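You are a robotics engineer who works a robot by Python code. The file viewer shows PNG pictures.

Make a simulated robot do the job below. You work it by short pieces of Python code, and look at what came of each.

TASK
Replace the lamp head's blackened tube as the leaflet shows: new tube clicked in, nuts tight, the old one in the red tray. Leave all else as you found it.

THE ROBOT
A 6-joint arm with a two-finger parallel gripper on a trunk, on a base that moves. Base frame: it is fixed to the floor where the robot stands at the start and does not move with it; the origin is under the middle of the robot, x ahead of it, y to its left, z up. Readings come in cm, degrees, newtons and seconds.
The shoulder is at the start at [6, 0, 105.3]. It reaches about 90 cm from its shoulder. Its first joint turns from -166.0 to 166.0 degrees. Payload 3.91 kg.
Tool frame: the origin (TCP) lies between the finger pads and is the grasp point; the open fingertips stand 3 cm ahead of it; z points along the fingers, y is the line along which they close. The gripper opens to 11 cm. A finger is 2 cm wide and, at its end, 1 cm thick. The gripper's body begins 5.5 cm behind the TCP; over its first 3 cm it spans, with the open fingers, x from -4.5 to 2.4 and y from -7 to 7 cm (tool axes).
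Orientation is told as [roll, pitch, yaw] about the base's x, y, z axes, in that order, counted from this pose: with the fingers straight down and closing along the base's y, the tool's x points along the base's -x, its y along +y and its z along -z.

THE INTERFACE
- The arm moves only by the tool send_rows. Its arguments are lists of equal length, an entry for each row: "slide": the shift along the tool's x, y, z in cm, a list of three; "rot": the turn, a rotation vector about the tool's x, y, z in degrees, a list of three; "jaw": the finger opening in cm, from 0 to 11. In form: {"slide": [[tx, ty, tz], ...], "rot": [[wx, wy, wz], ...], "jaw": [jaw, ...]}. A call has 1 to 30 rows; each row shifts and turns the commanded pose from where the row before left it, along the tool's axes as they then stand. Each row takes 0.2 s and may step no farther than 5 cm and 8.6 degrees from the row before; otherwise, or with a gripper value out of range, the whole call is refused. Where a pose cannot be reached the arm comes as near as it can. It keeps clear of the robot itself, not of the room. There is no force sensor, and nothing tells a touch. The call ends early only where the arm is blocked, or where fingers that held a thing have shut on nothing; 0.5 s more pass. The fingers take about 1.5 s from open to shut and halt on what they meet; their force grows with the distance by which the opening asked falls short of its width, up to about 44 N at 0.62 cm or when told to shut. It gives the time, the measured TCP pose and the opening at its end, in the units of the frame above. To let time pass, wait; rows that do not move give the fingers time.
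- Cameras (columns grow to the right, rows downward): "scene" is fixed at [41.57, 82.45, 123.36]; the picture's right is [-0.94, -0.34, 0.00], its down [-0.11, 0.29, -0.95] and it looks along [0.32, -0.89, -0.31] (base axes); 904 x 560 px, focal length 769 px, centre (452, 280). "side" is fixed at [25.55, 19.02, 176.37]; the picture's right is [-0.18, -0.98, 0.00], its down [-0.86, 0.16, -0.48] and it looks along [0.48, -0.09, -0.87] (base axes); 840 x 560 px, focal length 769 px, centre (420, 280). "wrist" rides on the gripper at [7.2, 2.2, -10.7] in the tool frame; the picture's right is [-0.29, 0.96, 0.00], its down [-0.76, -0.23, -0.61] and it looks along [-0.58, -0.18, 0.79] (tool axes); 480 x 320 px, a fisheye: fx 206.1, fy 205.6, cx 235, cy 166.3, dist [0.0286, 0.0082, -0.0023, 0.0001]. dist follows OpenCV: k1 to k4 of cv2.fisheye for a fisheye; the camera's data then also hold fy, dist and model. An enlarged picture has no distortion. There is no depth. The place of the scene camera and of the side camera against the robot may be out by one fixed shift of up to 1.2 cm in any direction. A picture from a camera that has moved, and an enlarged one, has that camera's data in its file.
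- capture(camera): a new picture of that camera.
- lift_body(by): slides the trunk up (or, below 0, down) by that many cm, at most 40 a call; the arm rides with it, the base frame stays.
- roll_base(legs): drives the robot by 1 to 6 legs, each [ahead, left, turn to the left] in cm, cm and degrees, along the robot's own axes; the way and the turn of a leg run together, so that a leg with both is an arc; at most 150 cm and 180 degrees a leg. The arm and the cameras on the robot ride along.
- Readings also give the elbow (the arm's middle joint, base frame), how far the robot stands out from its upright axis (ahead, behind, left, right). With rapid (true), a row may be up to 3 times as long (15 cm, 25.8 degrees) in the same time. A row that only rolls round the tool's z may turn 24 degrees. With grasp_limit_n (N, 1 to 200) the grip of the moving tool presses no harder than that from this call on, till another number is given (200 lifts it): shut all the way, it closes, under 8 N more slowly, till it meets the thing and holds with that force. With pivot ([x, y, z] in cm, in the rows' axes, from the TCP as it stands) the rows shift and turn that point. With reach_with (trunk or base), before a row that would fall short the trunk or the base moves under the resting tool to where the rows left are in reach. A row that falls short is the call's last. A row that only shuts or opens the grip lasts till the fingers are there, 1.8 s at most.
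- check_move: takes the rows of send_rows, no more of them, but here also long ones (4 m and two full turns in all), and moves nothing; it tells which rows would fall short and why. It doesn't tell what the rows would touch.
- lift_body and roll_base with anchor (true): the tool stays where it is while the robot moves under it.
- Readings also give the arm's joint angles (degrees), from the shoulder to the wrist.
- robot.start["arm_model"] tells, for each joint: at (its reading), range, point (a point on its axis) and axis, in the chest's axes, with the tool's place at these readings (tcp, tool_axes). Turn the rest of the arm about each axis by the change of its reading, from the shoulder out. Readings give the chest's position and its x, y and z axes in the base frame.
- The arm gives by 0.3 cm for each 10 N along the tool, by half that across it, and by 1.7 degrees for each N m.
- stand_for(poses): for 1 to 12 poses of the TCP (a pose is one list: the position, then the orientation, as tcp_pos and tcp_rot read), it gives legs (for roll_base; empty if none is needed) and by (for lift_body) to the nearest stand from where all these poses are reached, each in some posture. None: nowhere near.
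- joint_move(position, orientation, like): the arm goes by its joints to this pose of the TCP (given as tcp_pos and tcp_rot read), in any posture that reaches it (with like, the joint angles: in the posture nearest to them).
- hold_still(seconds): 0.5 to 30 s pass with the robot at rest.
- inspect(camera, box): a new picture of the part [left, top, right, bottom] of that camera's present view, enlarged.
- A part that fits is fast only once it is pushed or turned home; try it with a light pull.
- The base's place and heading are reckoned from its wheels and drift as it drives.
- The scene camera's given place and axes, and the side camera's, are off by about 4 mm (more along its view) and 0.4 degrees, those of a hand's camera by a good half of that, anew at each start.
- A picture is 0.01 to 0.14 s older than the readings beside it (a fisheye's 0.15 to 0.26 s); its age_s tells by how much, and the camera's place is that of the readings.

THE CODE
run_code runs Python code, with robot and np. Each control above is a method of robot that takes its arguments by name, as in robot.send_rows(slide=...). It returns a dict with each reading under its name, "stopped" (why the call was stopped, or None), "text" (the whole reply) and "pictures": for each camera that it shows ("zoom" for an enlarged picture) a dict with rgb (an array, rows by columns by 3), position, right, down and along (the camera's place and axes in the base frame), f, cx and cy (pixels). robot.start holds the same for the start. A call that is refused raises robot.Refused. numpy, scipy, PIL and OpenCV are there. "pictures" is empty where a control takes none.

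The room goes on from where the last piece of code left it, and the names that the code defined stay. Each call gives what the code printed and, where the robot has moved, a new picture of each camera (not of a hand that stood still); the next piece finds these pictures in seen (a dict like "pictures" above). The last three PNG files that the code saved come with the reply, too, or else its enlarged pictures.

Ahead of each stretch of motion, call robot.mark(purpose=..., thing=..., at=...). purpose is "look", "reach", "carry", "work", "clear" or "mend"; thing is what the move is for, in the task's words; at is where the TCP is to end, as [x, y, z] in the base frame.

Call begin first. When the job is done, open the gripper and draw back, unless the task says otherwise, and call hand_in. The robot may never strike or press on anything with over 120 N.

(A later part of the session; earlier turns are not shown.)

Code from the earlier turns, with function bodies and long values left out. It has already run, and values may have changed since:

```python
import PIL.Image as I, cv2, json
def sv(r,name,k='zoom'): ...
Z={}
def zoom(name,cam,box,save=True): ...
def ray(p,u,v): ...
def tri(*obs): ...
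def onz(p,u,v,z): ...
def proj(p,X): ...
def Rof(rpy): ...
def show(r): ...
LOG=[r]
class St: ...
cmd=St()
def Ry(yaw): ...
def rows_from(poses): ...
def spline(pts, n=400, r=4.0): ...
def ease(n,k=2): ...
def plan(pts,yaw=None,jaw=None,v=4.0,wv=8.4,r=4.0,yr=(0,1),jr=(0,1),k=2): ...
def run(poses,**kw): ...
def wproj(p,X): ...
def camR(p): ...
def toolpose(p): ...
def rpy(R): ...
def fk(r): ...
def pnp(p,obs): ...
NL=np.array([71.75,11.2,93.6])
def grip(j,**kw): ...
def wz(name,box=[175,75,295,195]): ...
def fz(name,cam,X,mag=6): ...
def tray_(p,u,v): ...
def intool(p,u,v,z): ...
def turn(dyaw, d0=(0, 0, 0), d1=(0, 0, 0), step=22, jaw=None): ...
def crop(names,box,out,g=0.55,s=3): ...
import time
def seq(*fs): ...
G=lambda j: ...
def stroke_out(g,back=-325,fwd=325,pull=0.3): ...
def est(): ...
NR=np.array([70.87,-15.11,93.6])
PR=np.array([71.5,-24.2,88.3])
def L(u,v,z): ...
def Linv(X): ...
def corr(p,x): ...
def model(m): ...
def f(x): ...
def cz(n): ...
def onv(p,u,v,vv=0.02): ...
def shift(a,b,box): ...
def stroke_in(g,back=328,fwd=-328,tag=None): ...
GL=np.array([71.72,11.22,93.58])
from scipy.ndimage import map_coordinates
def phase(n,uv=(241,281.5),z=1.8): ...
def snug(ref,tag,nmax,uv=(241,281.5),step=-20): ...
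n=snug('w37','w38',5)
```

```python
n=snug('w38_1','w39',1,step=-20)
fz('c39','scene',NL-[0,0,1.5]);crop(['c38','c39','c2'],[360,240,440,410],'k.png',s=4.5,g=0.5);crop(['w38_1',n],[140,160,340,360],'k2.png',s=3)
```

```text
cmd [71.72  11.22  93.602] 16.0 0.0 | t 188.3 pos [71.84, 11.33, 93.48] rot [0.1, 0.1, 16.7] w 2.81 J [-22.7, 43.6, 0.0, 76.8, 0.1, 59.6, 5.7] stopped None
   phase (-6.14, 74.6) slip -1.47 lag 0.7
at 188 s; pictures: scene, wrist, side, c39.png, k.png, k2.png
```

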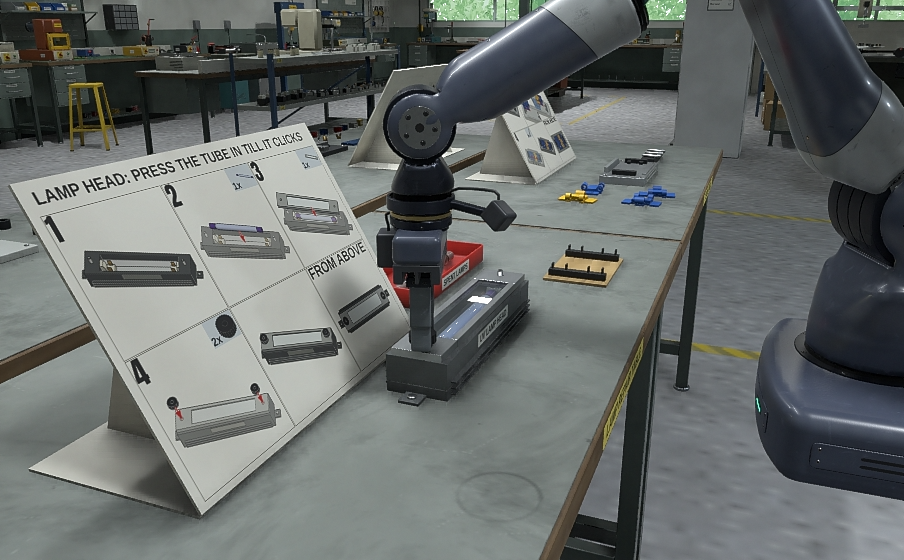

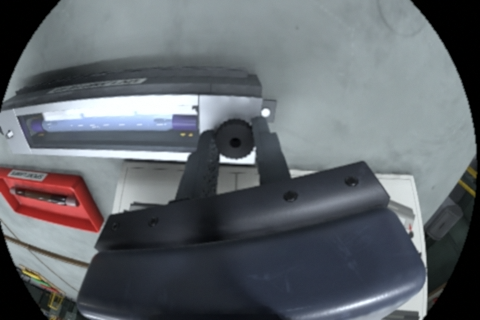

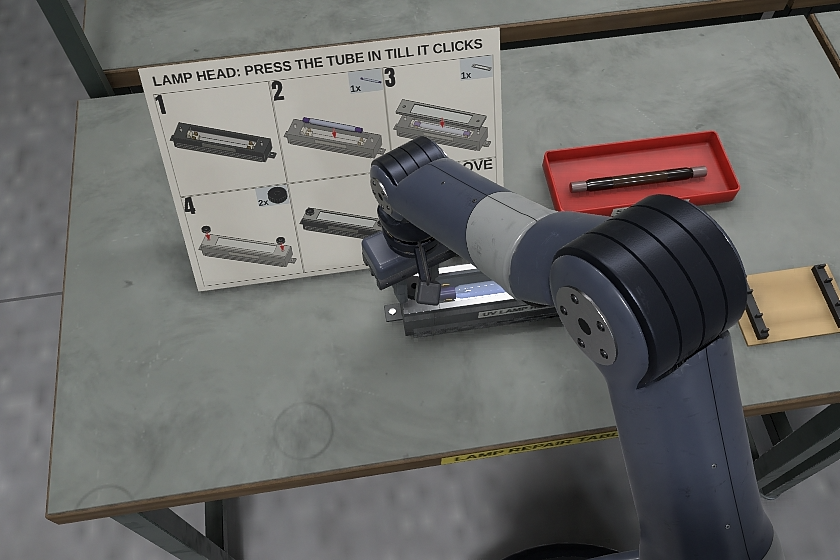

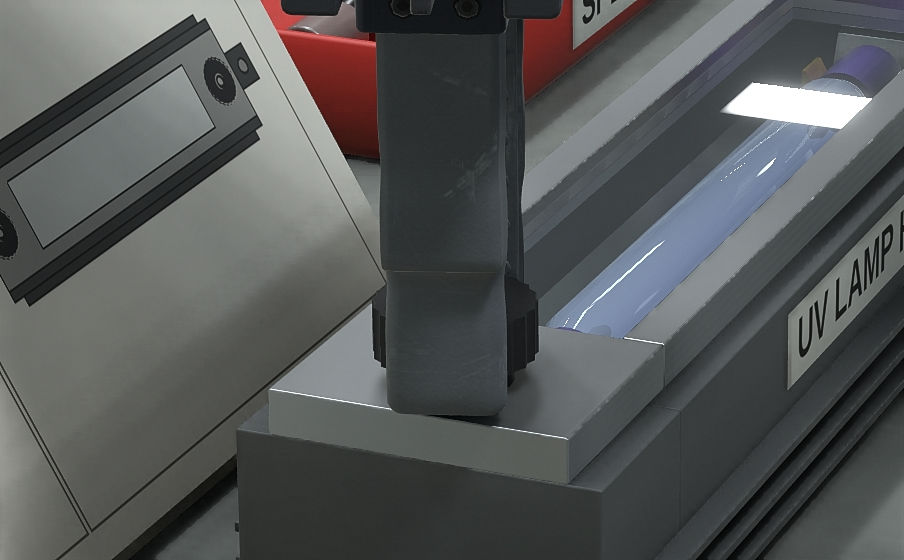

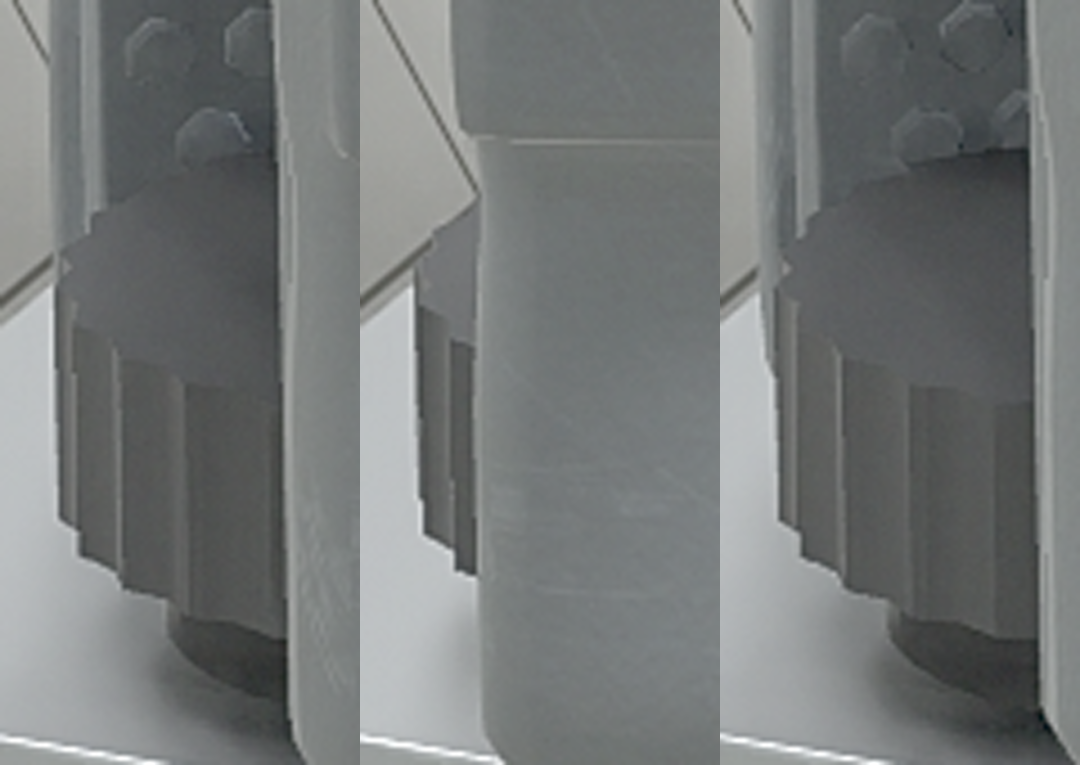

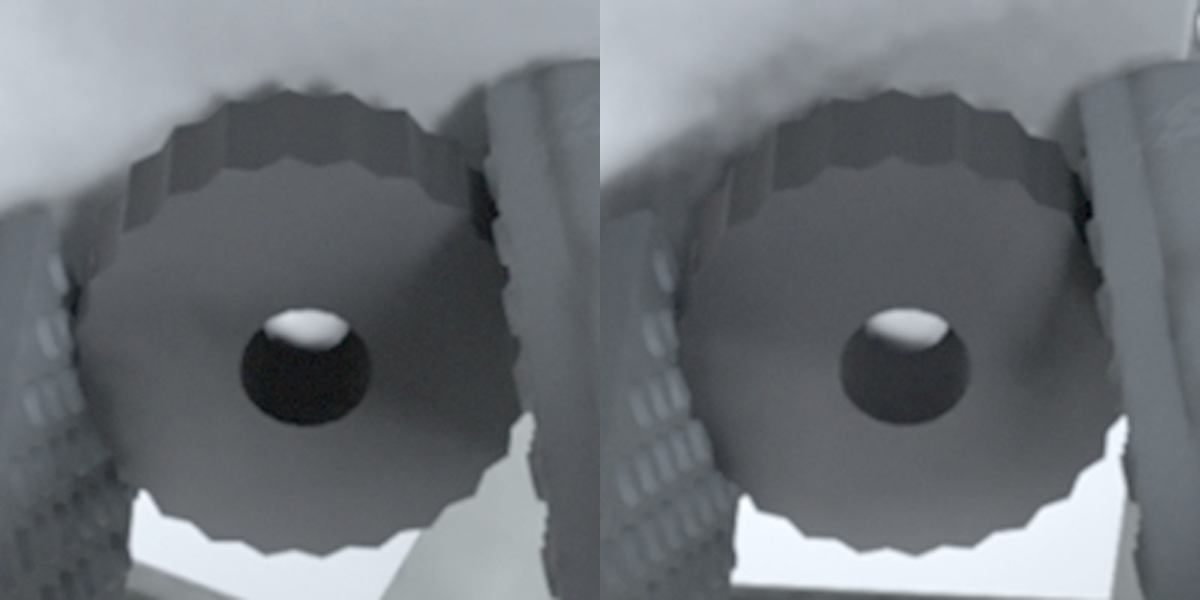

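```python
n=snug('w39_0','w40',1,step=-6)
fz('c40','scene',NL-[0,0,1.5]);crop(['c39','c40'],[490,260,560,400],'k.png',s=5,g=0.5);crop(['w39_0',n],[140,160,340,360],'k2.png',s=3)
```

```text
cmd [71.72  11.22  93.602] 10.0 0.0 | t 188.9 pos [71.85, 11.34, 93.48] rot [0.1, 0.4, 11.2] w 2.82 J [-22.7, 43.7, 0.0, 76.7, 0.2, 59.8, 11.3] stopped None
   phase (-4.66, 78.4) slip 1.48 lag 1.2
at 189 s; pictures: scene, wrist, side, c40.png, k.png, k2.png
```

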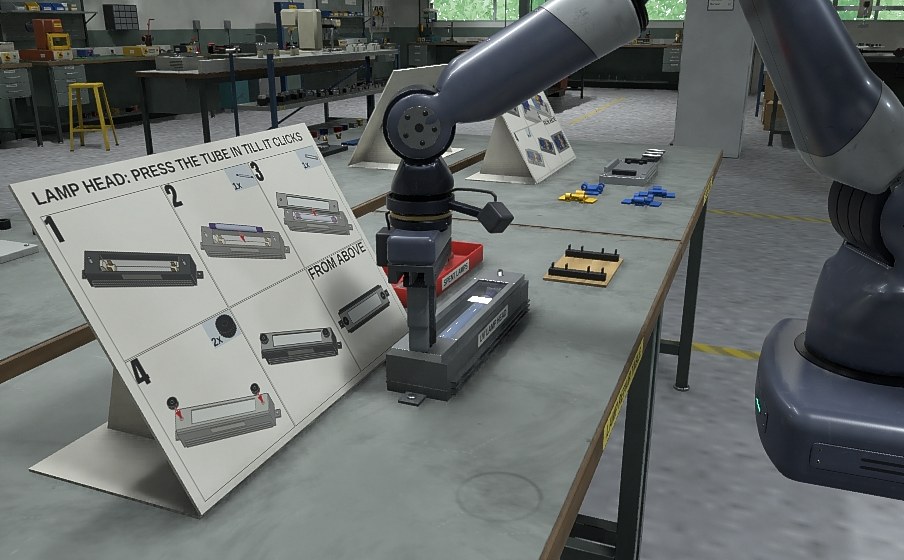

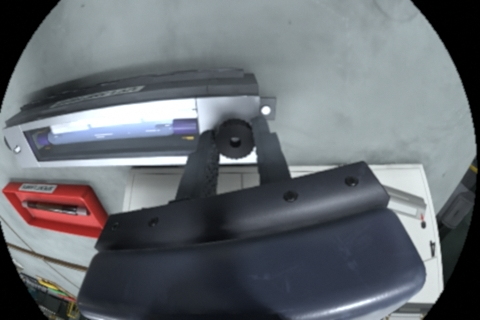

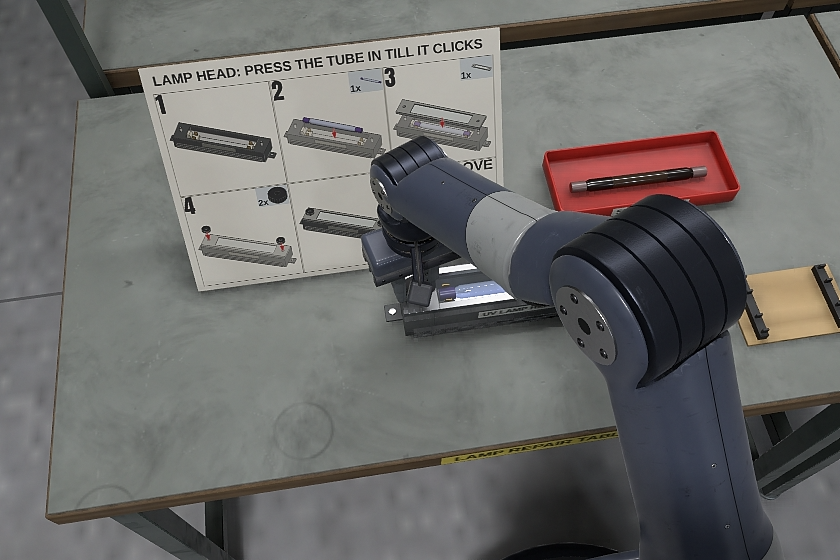

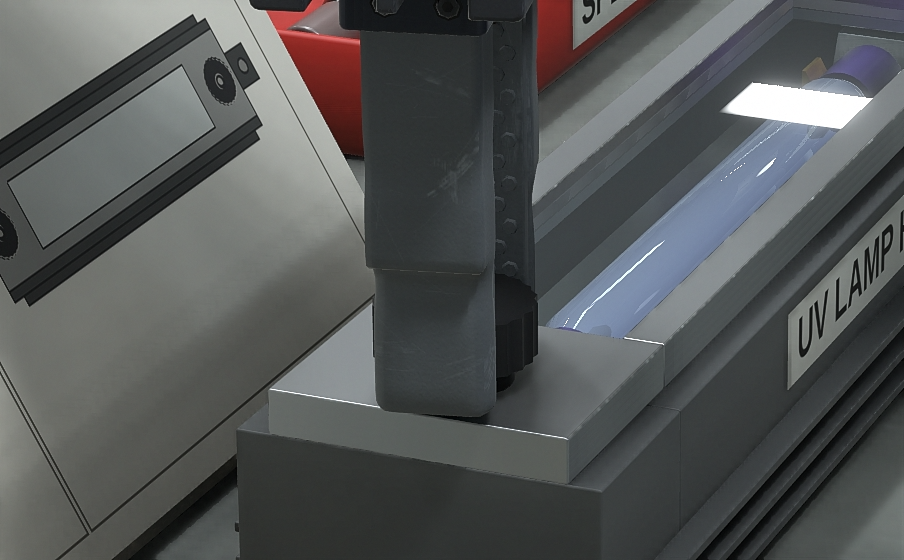

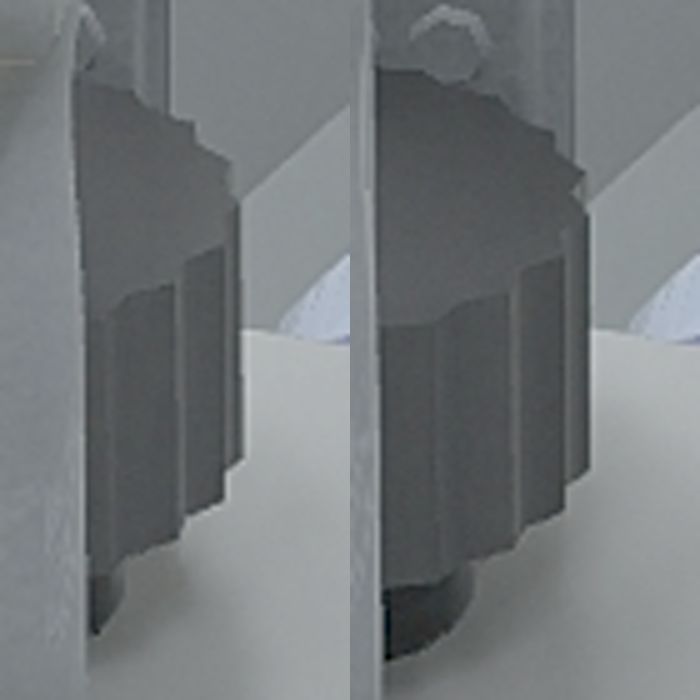

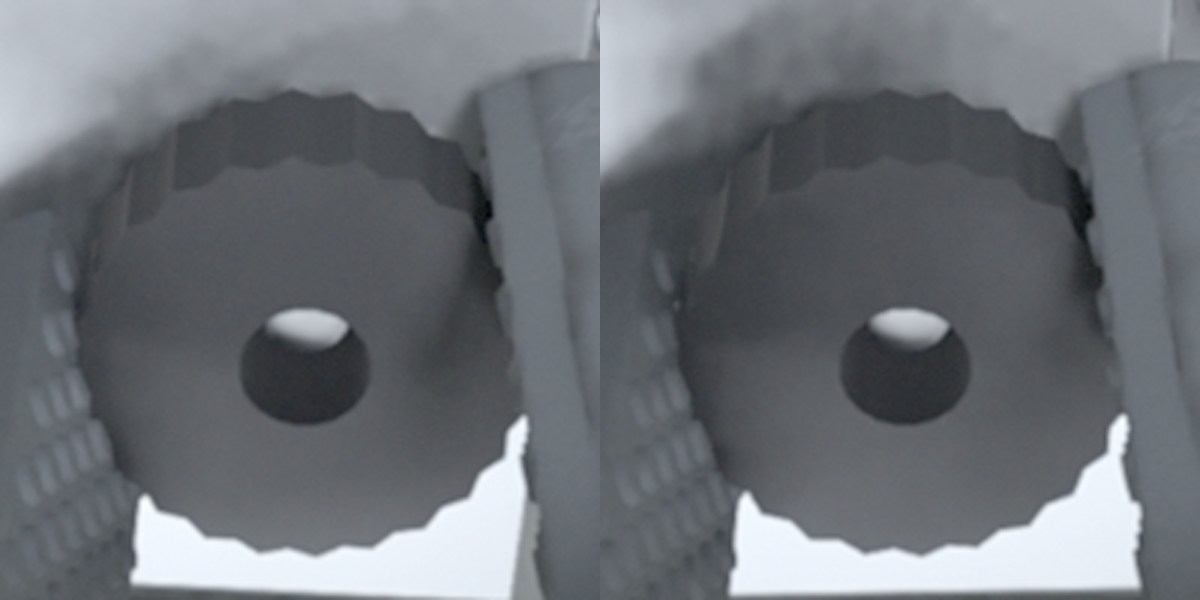

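```python
print(phase('w2',(241,278.5)),phase('w4',(241,278.5)),phase('w10',(241.5,277)),phase('w11a',(241.5,277)))
n=snug('w40_0','w41',1,step=-7)
n=snug(n,'w42',1,step=-7)
fz('c42','scene',NL-[0,0,1.5]);crop(['c39','c40','c42'],[490,260,560,400],'k.png',s=5,g=0.5)
```

```text
(-5.01, 65.8) (-5.86, 63.8) (-3.83, 68.1) (-5.76, 67.4)
cmd [71.72  11.22  93.602] 3.0 0.0 | t 189.6 pos [71.86, 11.34, 93.48] rot [0.1, -0.1, 3.5] w 2.86 J [-22.7, 43.5, 0.0, 76.9, 0.2, 59.4, 19.0] stopped None
   phase (2.73, 81.2) slip 7.39 lag 0.5
cmd [71.72  11.22  93.602] -4.0 0.0 | t 190.1 pos [71.87, 11.34, 93.49] rot [0.0, 0.1, -3.7] w 2.87 J [-22.7, 43.6, 0.0, 76.8, 0.2, 59.6, 26.1] stopped None
   phase (6.39, 82.1) slip 3.66 lag 0.3
at 190 s; pictures: scene, wrist, side, c42.png, k.png
```

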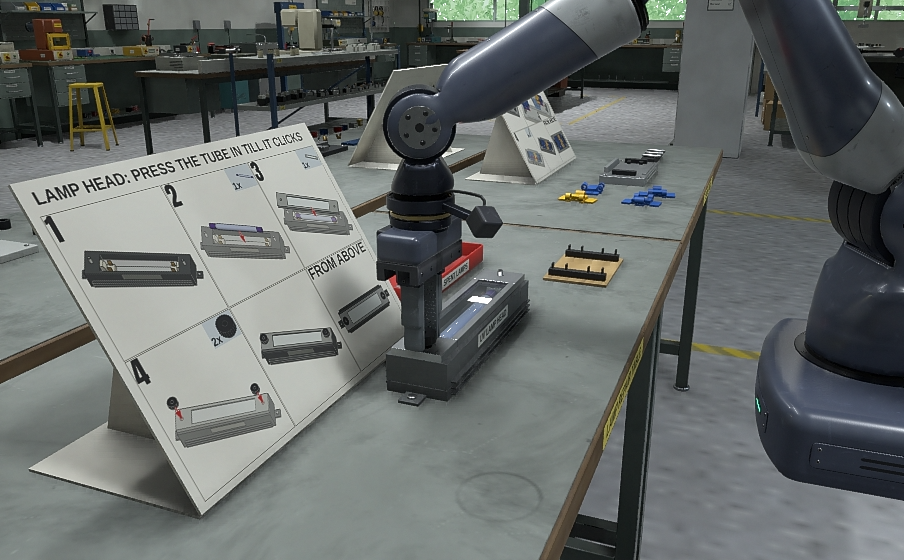

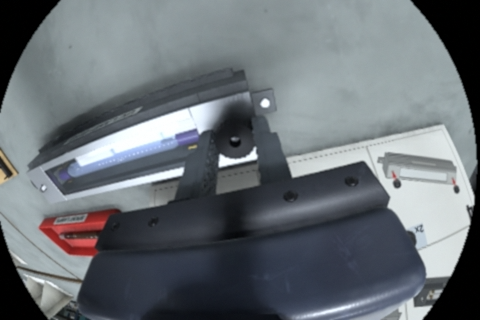

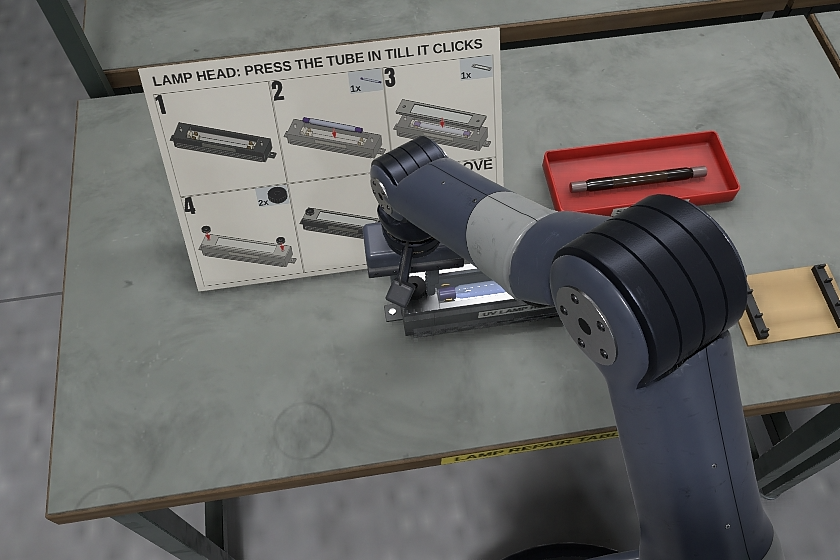

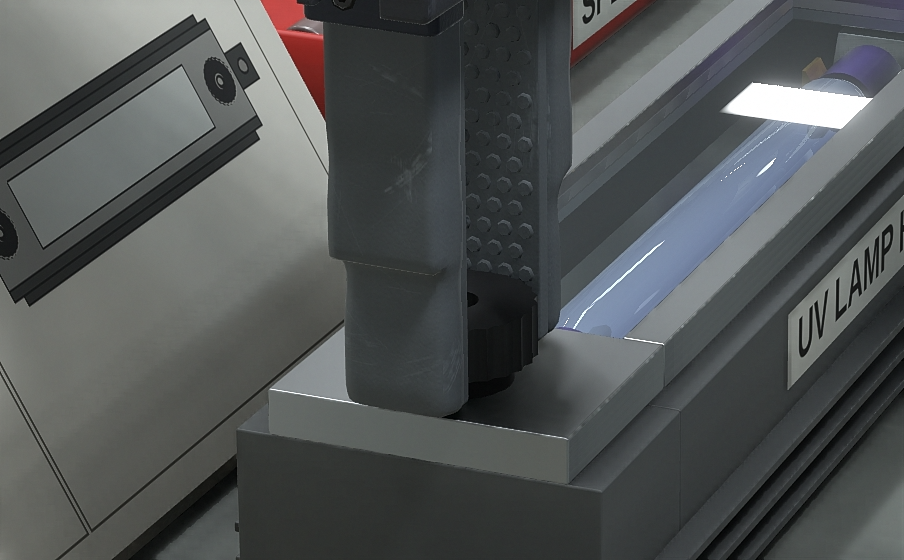

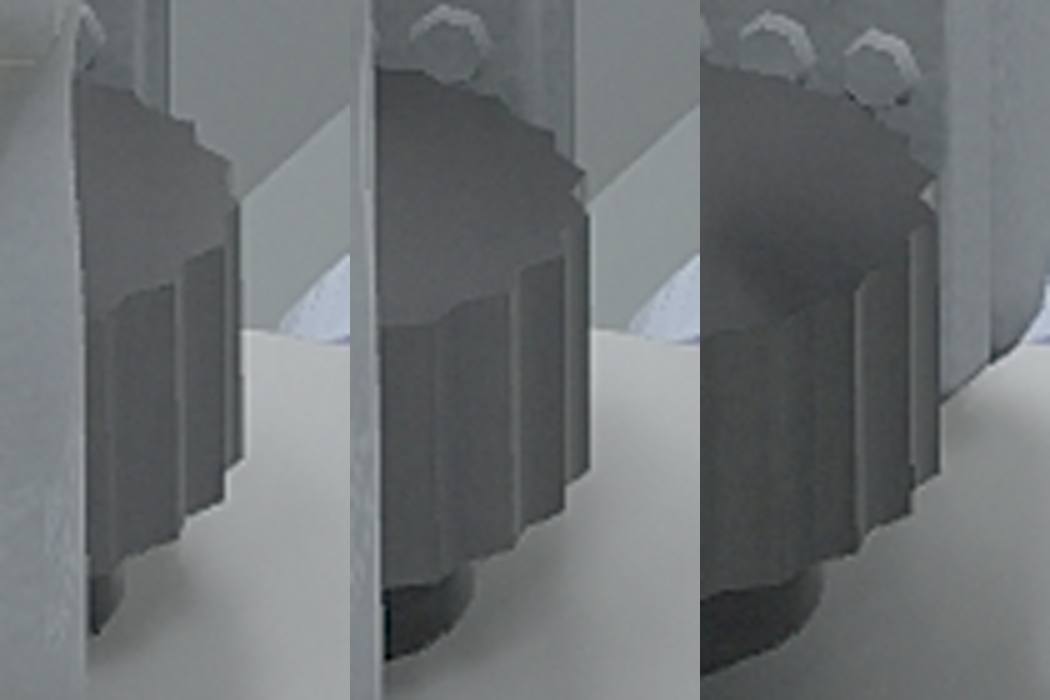

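```python
robot.mark(purpose='clear',thing='left nut',at=(cmd.p+[0,0,3]).tolist())
grip(4.2)
g=np.array([71.47,-24.16,88.2])
robot.mark(purpose='reach',thing='right nut',at=g.tolist())
run(plan([cmd.p+[0,0,3.8],g+[0,0,8.3],g],yaw=105,v=3.8,r=3.2,yr=(0.03,0.95),k=3))
time.sleep(0.4);e=est();print(e,cmd.p-e)
wz('w43');fz('c43','scene',NL-[0,0,1.5]);fz('s43','side',PR+[0,3,-2]);
```

```text
cmd [71.72  11.22  93.602] -4.0 4.2 | t 190.9 pos [71.69, 11.22, 93.65] rot [0.0, 0.3, -4.2] w 4.27 J [-22.7, 43.6, 0.0, 76.7, 0.1, 59.7, 26.7] stopped None
cmd [ 71.47 -24.16  88.2 ] 105.0 4.2 | t 195.4 pos [71.37, -24.17, 88.15] rot [0.1, 0.0, 105.0] w 4.27 J [18.9, 47.1, 0.0, 82.0, 0.0, 51.0, -124.1] stopped None
[ 71.387 -24.131  88.177] [ 0.083 -0.029  0.023]
cam [ 71.39  -23.977  88.16 ] [  0.064  -0.182 104.932] fk [ 71.401 -24.244  88.222] [  0.123  -0.061 105.028]
at 195 s; pictures: scene, wrist, side, w43.png, c43.png, s43.png
```

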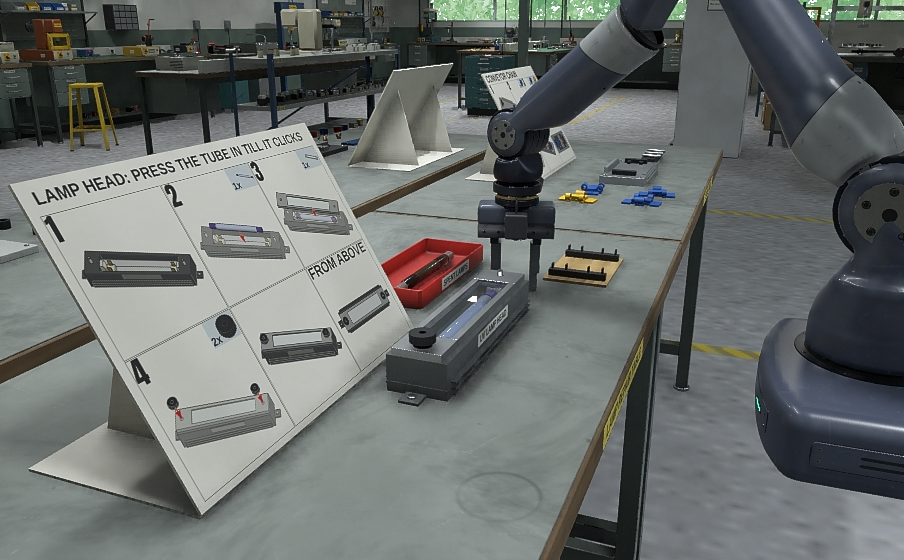

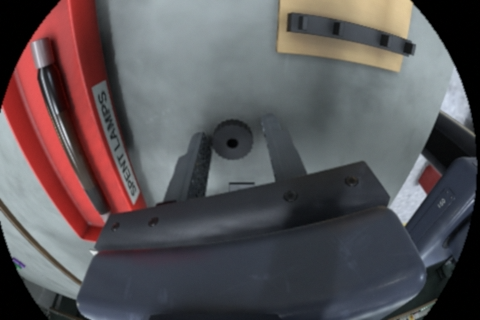

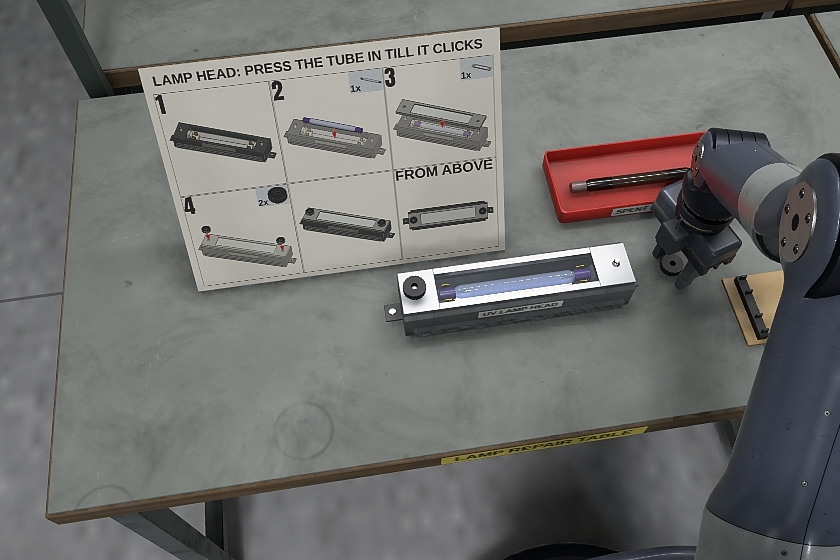

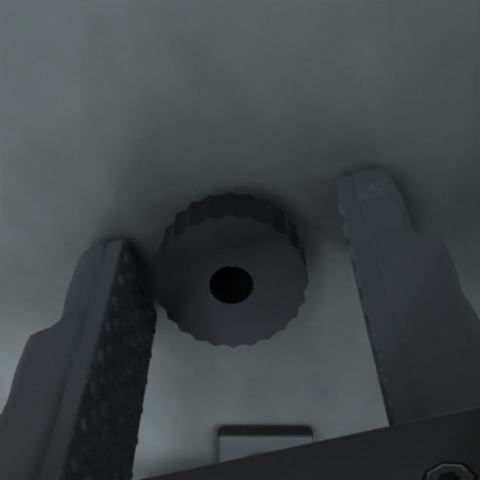

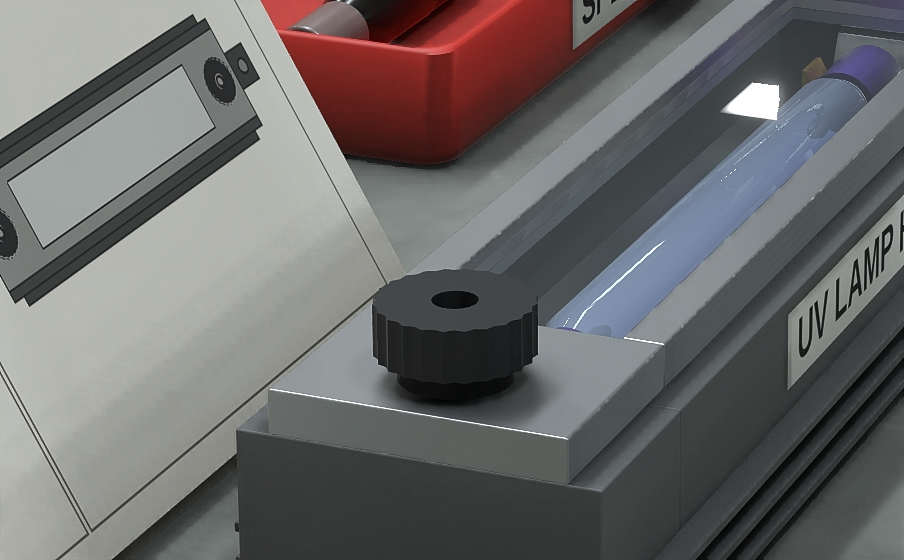

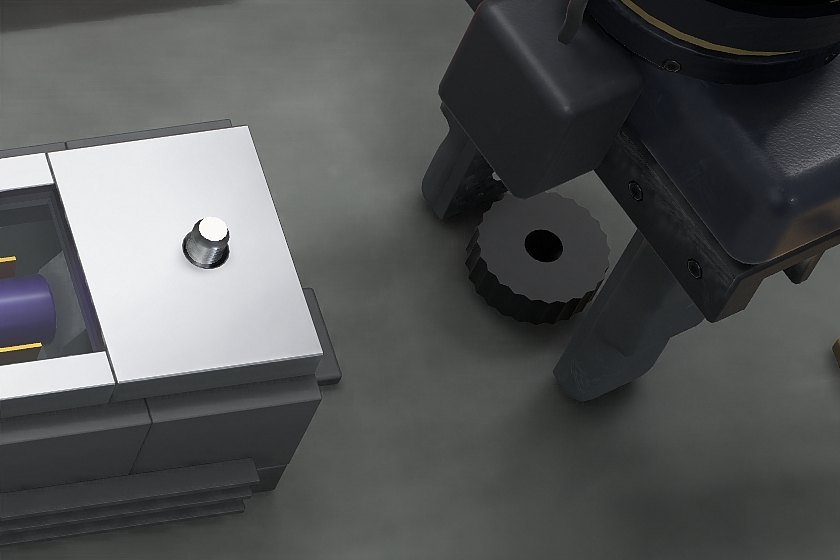

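```python
g2=g+[0.16,0.1,0.02]
run([(g2,cmd.yaw,3.7),(g2,cmd.yaw,0.0)])
time.sleep(0.3);wz('w44a')
assert 2.7<LOG[-1]['width']<3.0
H=np.array([70.88,-15.22,94.6])
robot.mark(purpose='carry',thing='right nut',at=[70.88,-15.2,94.0])
run(plan([cmd.p+[0,0,8.0],H+[0,0,2.2],H],yaw=155,v=2.6,r=2.2,yr=(0.05,0.92),k=3))
time.sleep(0.5);e=est();print(e,cmd.p-e,Linv(e))
wz('w44');fz('c44','scene',NR-[0,0,1]);fz('s44','side',NR-[0,0,1]);
```

```text
cmd [ 71.63 -24.06  88.22] 105.0 0.0 | t 196.1 pos [71.4, -24.03, 88.18] rot [0.2, -0.1, 105.0] w 2.77 J [18.6, 47.2, 0.0, 81.7, 0.0, 51.2, -123.8] stopped None
cam [ 71.472 -23.887  88.184] [  0.173  -0.318 104.95 ] fk [ 71.606 -24.043  88.261] [  0.122  -0.066 105.028]
cmd [ 70.88 -15.22  94.6 ] 155.0 0.0 | t 198.4 pos [70.86, -15.12, 94.54] rot [0.1, 0.0, 154.7] w 2.77 J [8.5, 37.2, 0.0, 86.1, -0.1, 56.6, -163.3] stopped None
[ 70.86  -15.11   94.556] [ 0.02  -0.11   0.044] [-13.213  -0.01   94.556]
cam [ 70.847 -14.953  94.501] [  0.069  -0.029 154.503] fk [ 70.871 -15.258  94.628] [  0.084   0.09  154.684]
at 198 s; pictures: scene, wrist, side, w44.png, c44.png, s44.png
```

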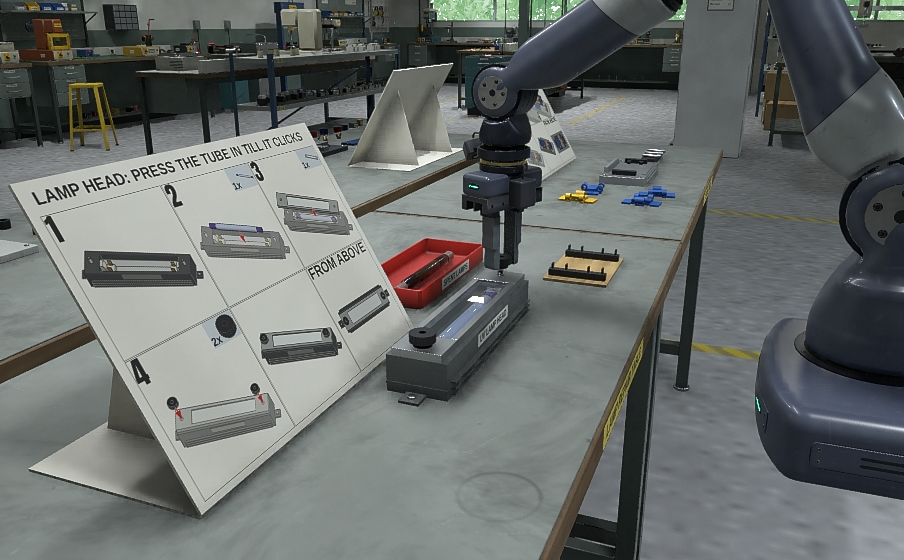

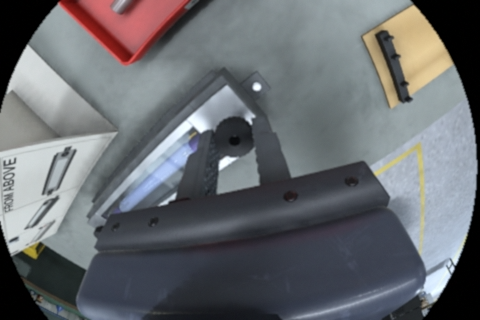

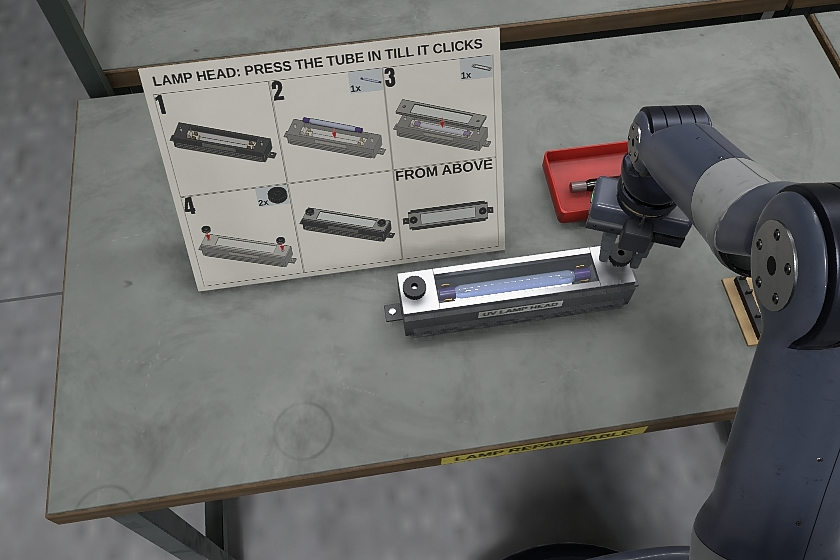

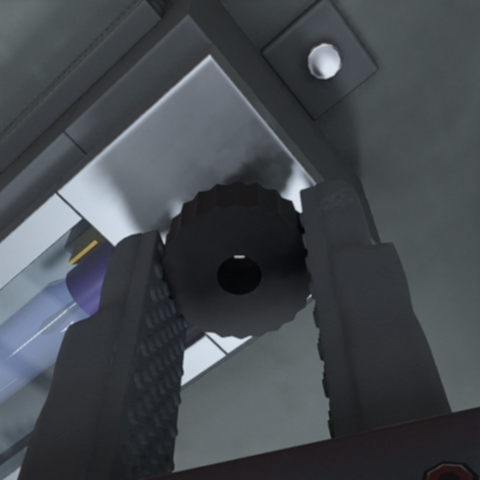

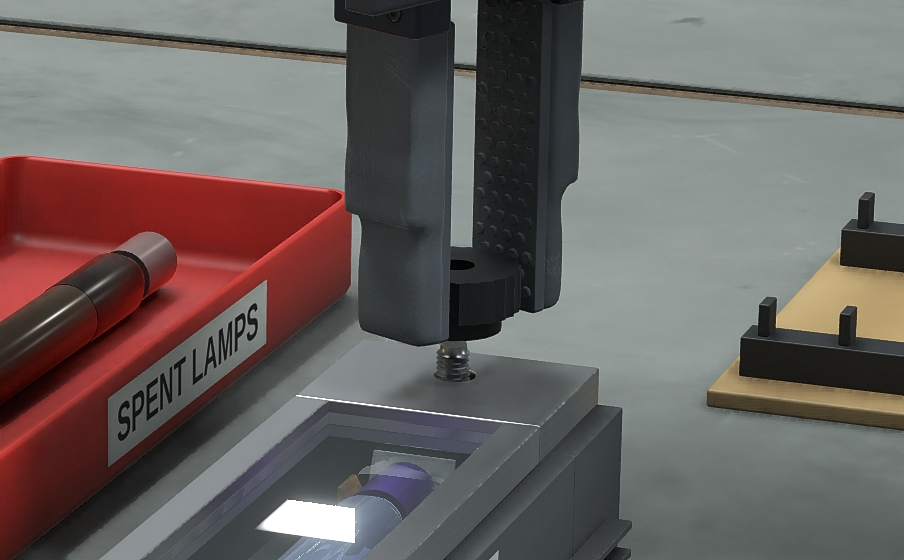

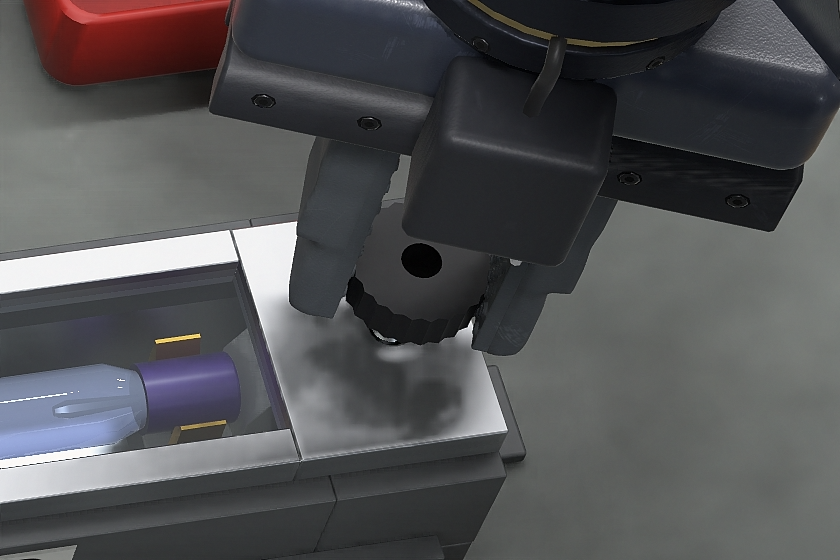

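```python
X,er=tri((cz('s44'),421.5,260),(cz('c44'),456,264.5));X0,er0=tri((cz('sR'),471.5,195.5),(cz('cR'),481.5,118.5));print(X,er,X0,er0,X-X0)
crop(['c10','c44'],[370,230,550,400],'k.png',s=4,g=0.5)
```

```text
[ 70.896 -15.193  92.769] [0.006, 0.006] [ 70.884 -15.101  91.631] [0.007, 0.007] [ 0.012 -0.092  1.139]
at 198 s; pictures: k.png
```

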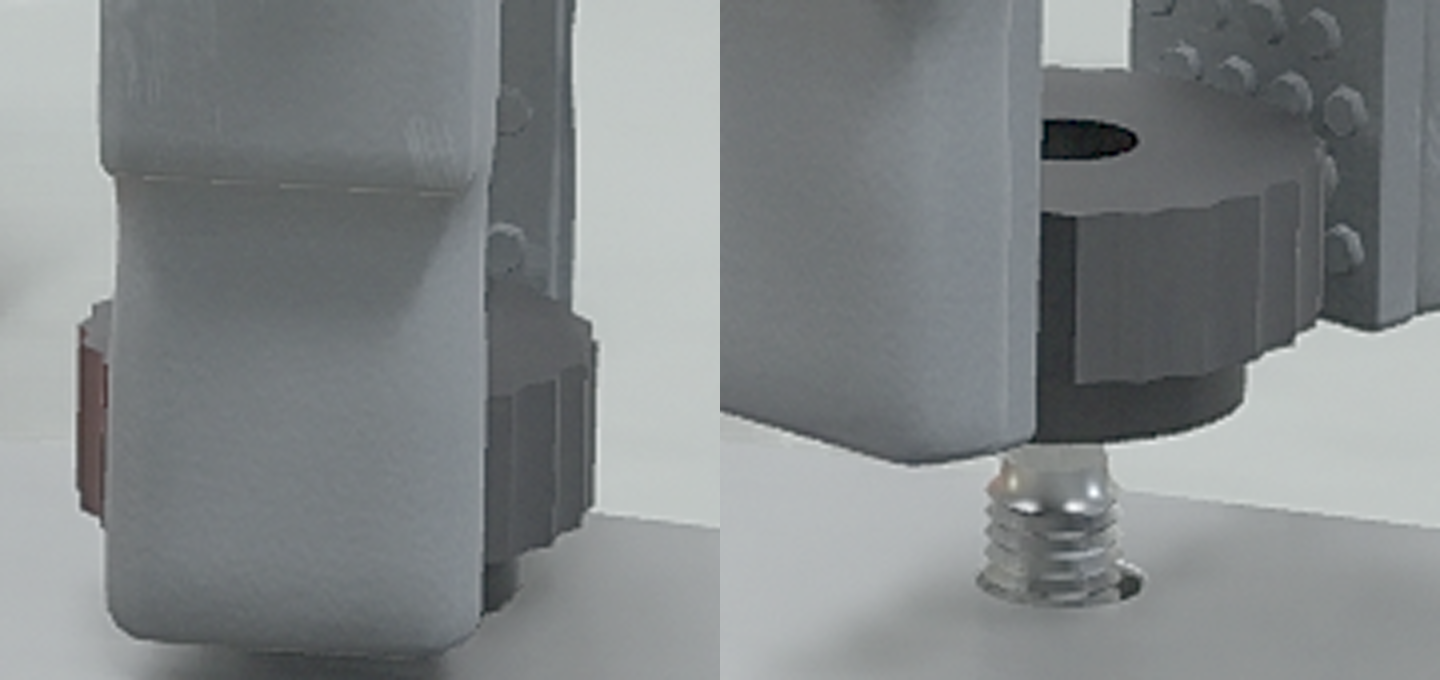

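```python
SR=np.array([70.89,-15.14,93.46])
run([(SR+[0,0,z],cmd.yaw,0) for z in (0.9,0.6,0.36)])
time.sleep(0.3);e=est();print(e,cmd.p-e);fz('c45a','scene',NR-[0,0,1])
sft=shift('c44','c45a',[452,250,520,335]);print(sft)
assert sft[1]>=21
robot.mark(purpose='work',thing='right nut',at=SR.tolist())
run(turn(-328,d0=(0,0,-0.04),d1=(0,0,-0.03),step=20))
time.sleep(0.5);e=est();print(e,cmd.p-e,Linv(e))
wz('w45');fz('c45','scene',NR-[0,0,1]);fz('s45','side',NR-[0,0,1]);crop(['c45a','c45','c10'],[370,230,550,400],'k.png',s=2.8,g=0.5)
```

```text
cmd [ 70.89 -15.14  93.82] 155.0 0 | t 199.2 pos [70.76, -14.97, 94.02] rot [0.1, 0.0, 154.6] w 2.77 J [8.4, 37.8, 0.0, 86.3, -0.1, 55.7, -163.1] stopped None
[ 70.795 -15.073  94.045] [ 0.095 -0.067 -0.225]
(-1, 27, 0.93)
cmd [ 70.89 -15.14  93.75] -173.0 0 | t 203.6 pos [70.79, -15.15, 93.94] rot [0.0, -0.1, -173.1] w 2.77 J [8.4, 38.0, 0.0, 86.2, -0.1, 55.8, 164.6] stopped None
[ 70.837 -15.127  93.918] [ 0.053 -0.013 -0.168] [-13.231  -0.032  93.918]
cam [ 70.822 -15.028  93.855] [   0.064   -0.218 -173.25 ] fk [ 70.898 -15.204  93.958] [   0.083   -0.04  -173.115]
at 204 s; pictures: scene, wrist, side, c45.png, s45.png, k.png
```

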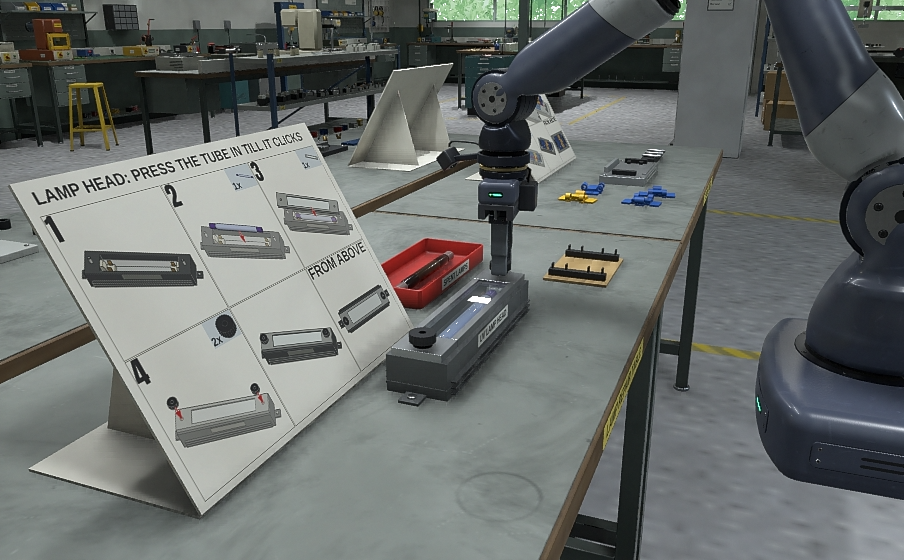

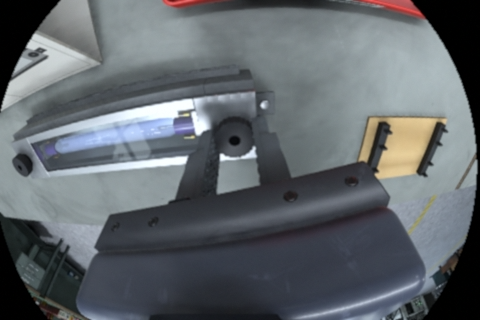

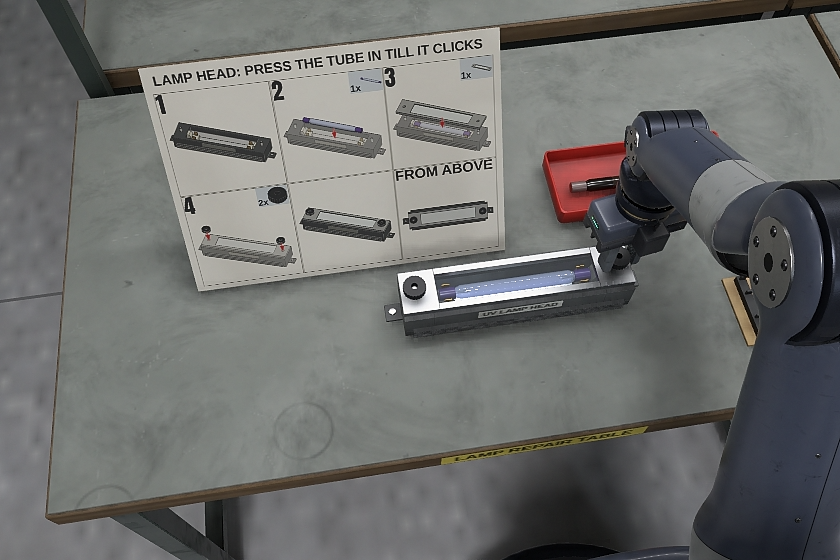

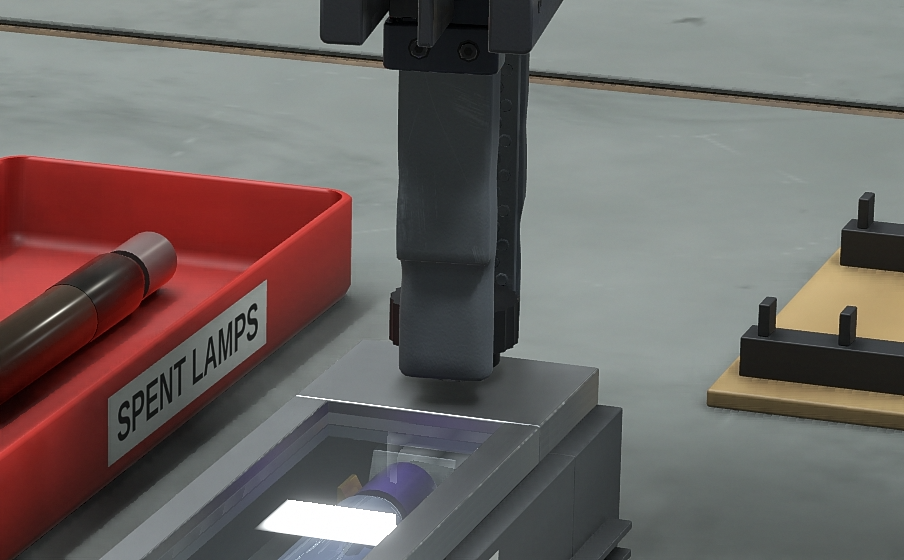

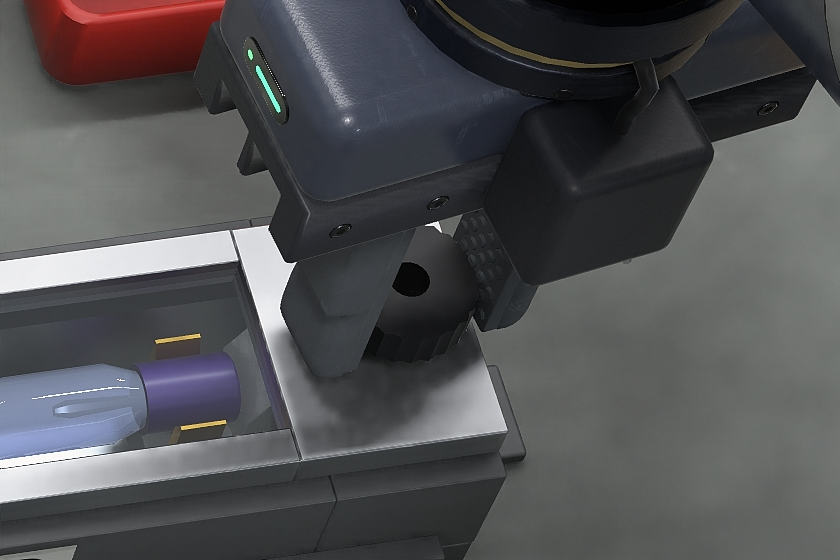

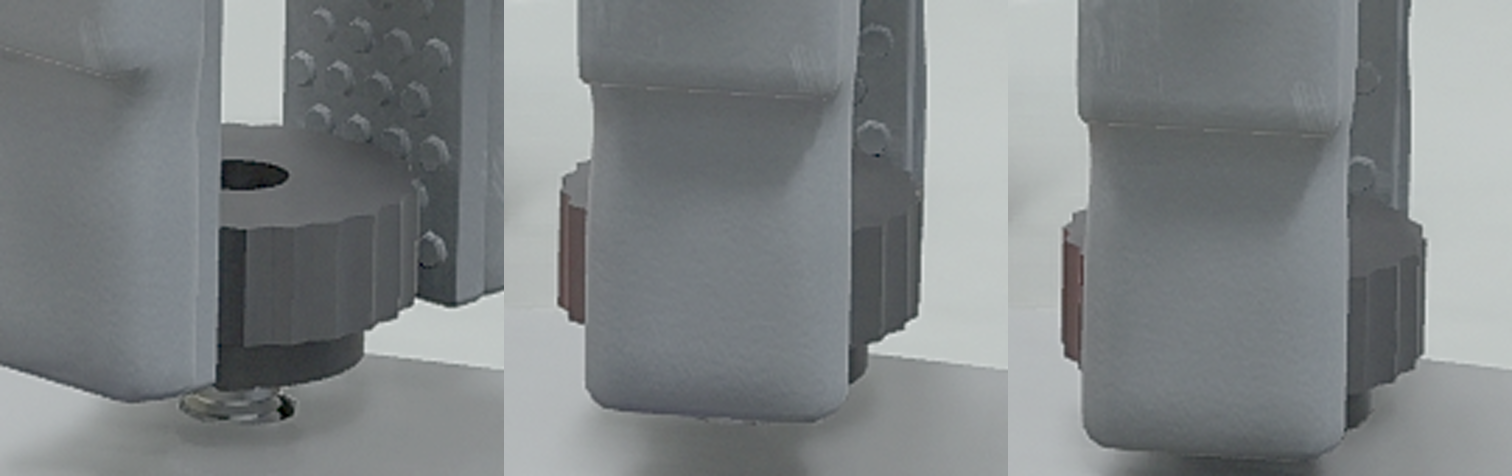

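```python
GR=np.array([70.89,-15.14,93.58])
for k,h in enumerate((0.39,0.28,0.17)):
    stroke_in(GR+[0,0,h],tag='w46a%d'%k);print(est());fz('c46_%d'%k,'scene',NR-[0,0,1]);zoom('w46_%d'%k,'wrist',[175,75,295,195],save=False)
    print('   ',phase('w46a%d'%k,(241,278)),phase('w46_%d'%k,(241,278)))
    assert 2.7<LOG[-1]['width']<3.0
stroke_in(GR+[0,0,0.06],fwd=-120,tag='w47a');print(est());wz('w47');print(phase('w47a',(241,278)),phase('w47',(241,278)))
fz('c47','scene',NR-[0,0,1]);crop(['c45','c46_0','c46_1','c46_2','c10'],[480,270,530,390],'k.png',s=6,g=0.5)
```

```text
cmd [ 70.89 -15.14  93.97] 155.0 0.0 | t 208.3 pos [70.75, -14.92, 93.98] rot [0.0, -0.2, 154.7] w 2.83 J [8.4, 37.9, 0.0, 86.3, 0.0, 56.0, -163.3] stopped None
cmd [ 70.89  -15.14   93.856] -173.0 0.0 | t 212.1 pos [70.74, -15.09, 93.83] rot [0.3, -0.1, -173.2] w 2.79 J [8.3, 37.9, 0.0, 86.4, -0.4, 55.6, 164.9] stopped None
[ 70.76  -15.148  93.81 ]
    (5.53, 2.6) (5.2, 4.4)
cmd [ 70.89 -15.14  93.86] 155.0 0.0 | t 216.8 pos [70.82, -15.07, 93.88] rot [0.1, -0.3, 154.7] w 2.8 J [8.4, 38.0, 0.0, 86.3, 0.0, 55.8, -163.3] stopped None
cmd [ 70.89  -15.14   93.746] -173.0 0.0 | t 220.7 pos [70.69, -15.14, 93.74] rot [0.1, -0.2, -173.5] w 2.79 J [8.4, 38.2, 0.0, 86.3, -0.2, 55.7, 165.1] stopped None
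[ 70.74  -15.206  93.718]
    (-7.12, 6.1) (7.46, 4.9)
cmd [ 70.89 -15.14  93.75] 155.0 0.0 | t 225.4 pos [70.78, -15.1, 93.69] rot [0.2, -0.2, 154.8] w 2.8 J [8.4, 38.2, 0.0, 86.3, 0.0, 55.7, -163.3] stopped None
cmd [ 70.89  -15.14   93.636] -173.0 0.0 | t 229.2 pos [70.79, -15.08, 93.64] rot [0.0, -0.2, -173.5] w 2.8 J [8.5, 38.3, 0.0, 86.2, 0.0, 55.6, 164.8] stopped None
[ 70.838 -15.144  93.615]
    (-4.7, 18.3) (-5.45, 16.9)
cmd [ 70.89 -15.14  93.64] 155.0 0.0 | t 233.9 pos [70.76, -15.0, 93.58] rot [0.1, -0.1, 154.9] w 2.81 J [8.4, 38.2, 0.0, 86.5, 0.0, 55.3, -163.5] stopped None
cmd [ 70.89  -15.14   93.598] 35.0 0.0 | t 236.2 pos [70.98, -14.94, 93.54] rot [-0.3, -0.5, 34.7] w 2.81 J [8.4, 38.2, 0.0, 86.6, 0.2, 54.6, -43.4] stopped None
[ 71.032 -14.971  93.523]
cam [ 71.138 -15.     93.454] [-0.289 -0.657 34.579] fk [ 70.978 -14.973  93.576] [-0.258 -0.468 34.715]
(-5.45, 3.1) (-5.7, 4.0)
at 236 s; pictures: scene, wrist, side, w47.png, c47.png, k.png
```

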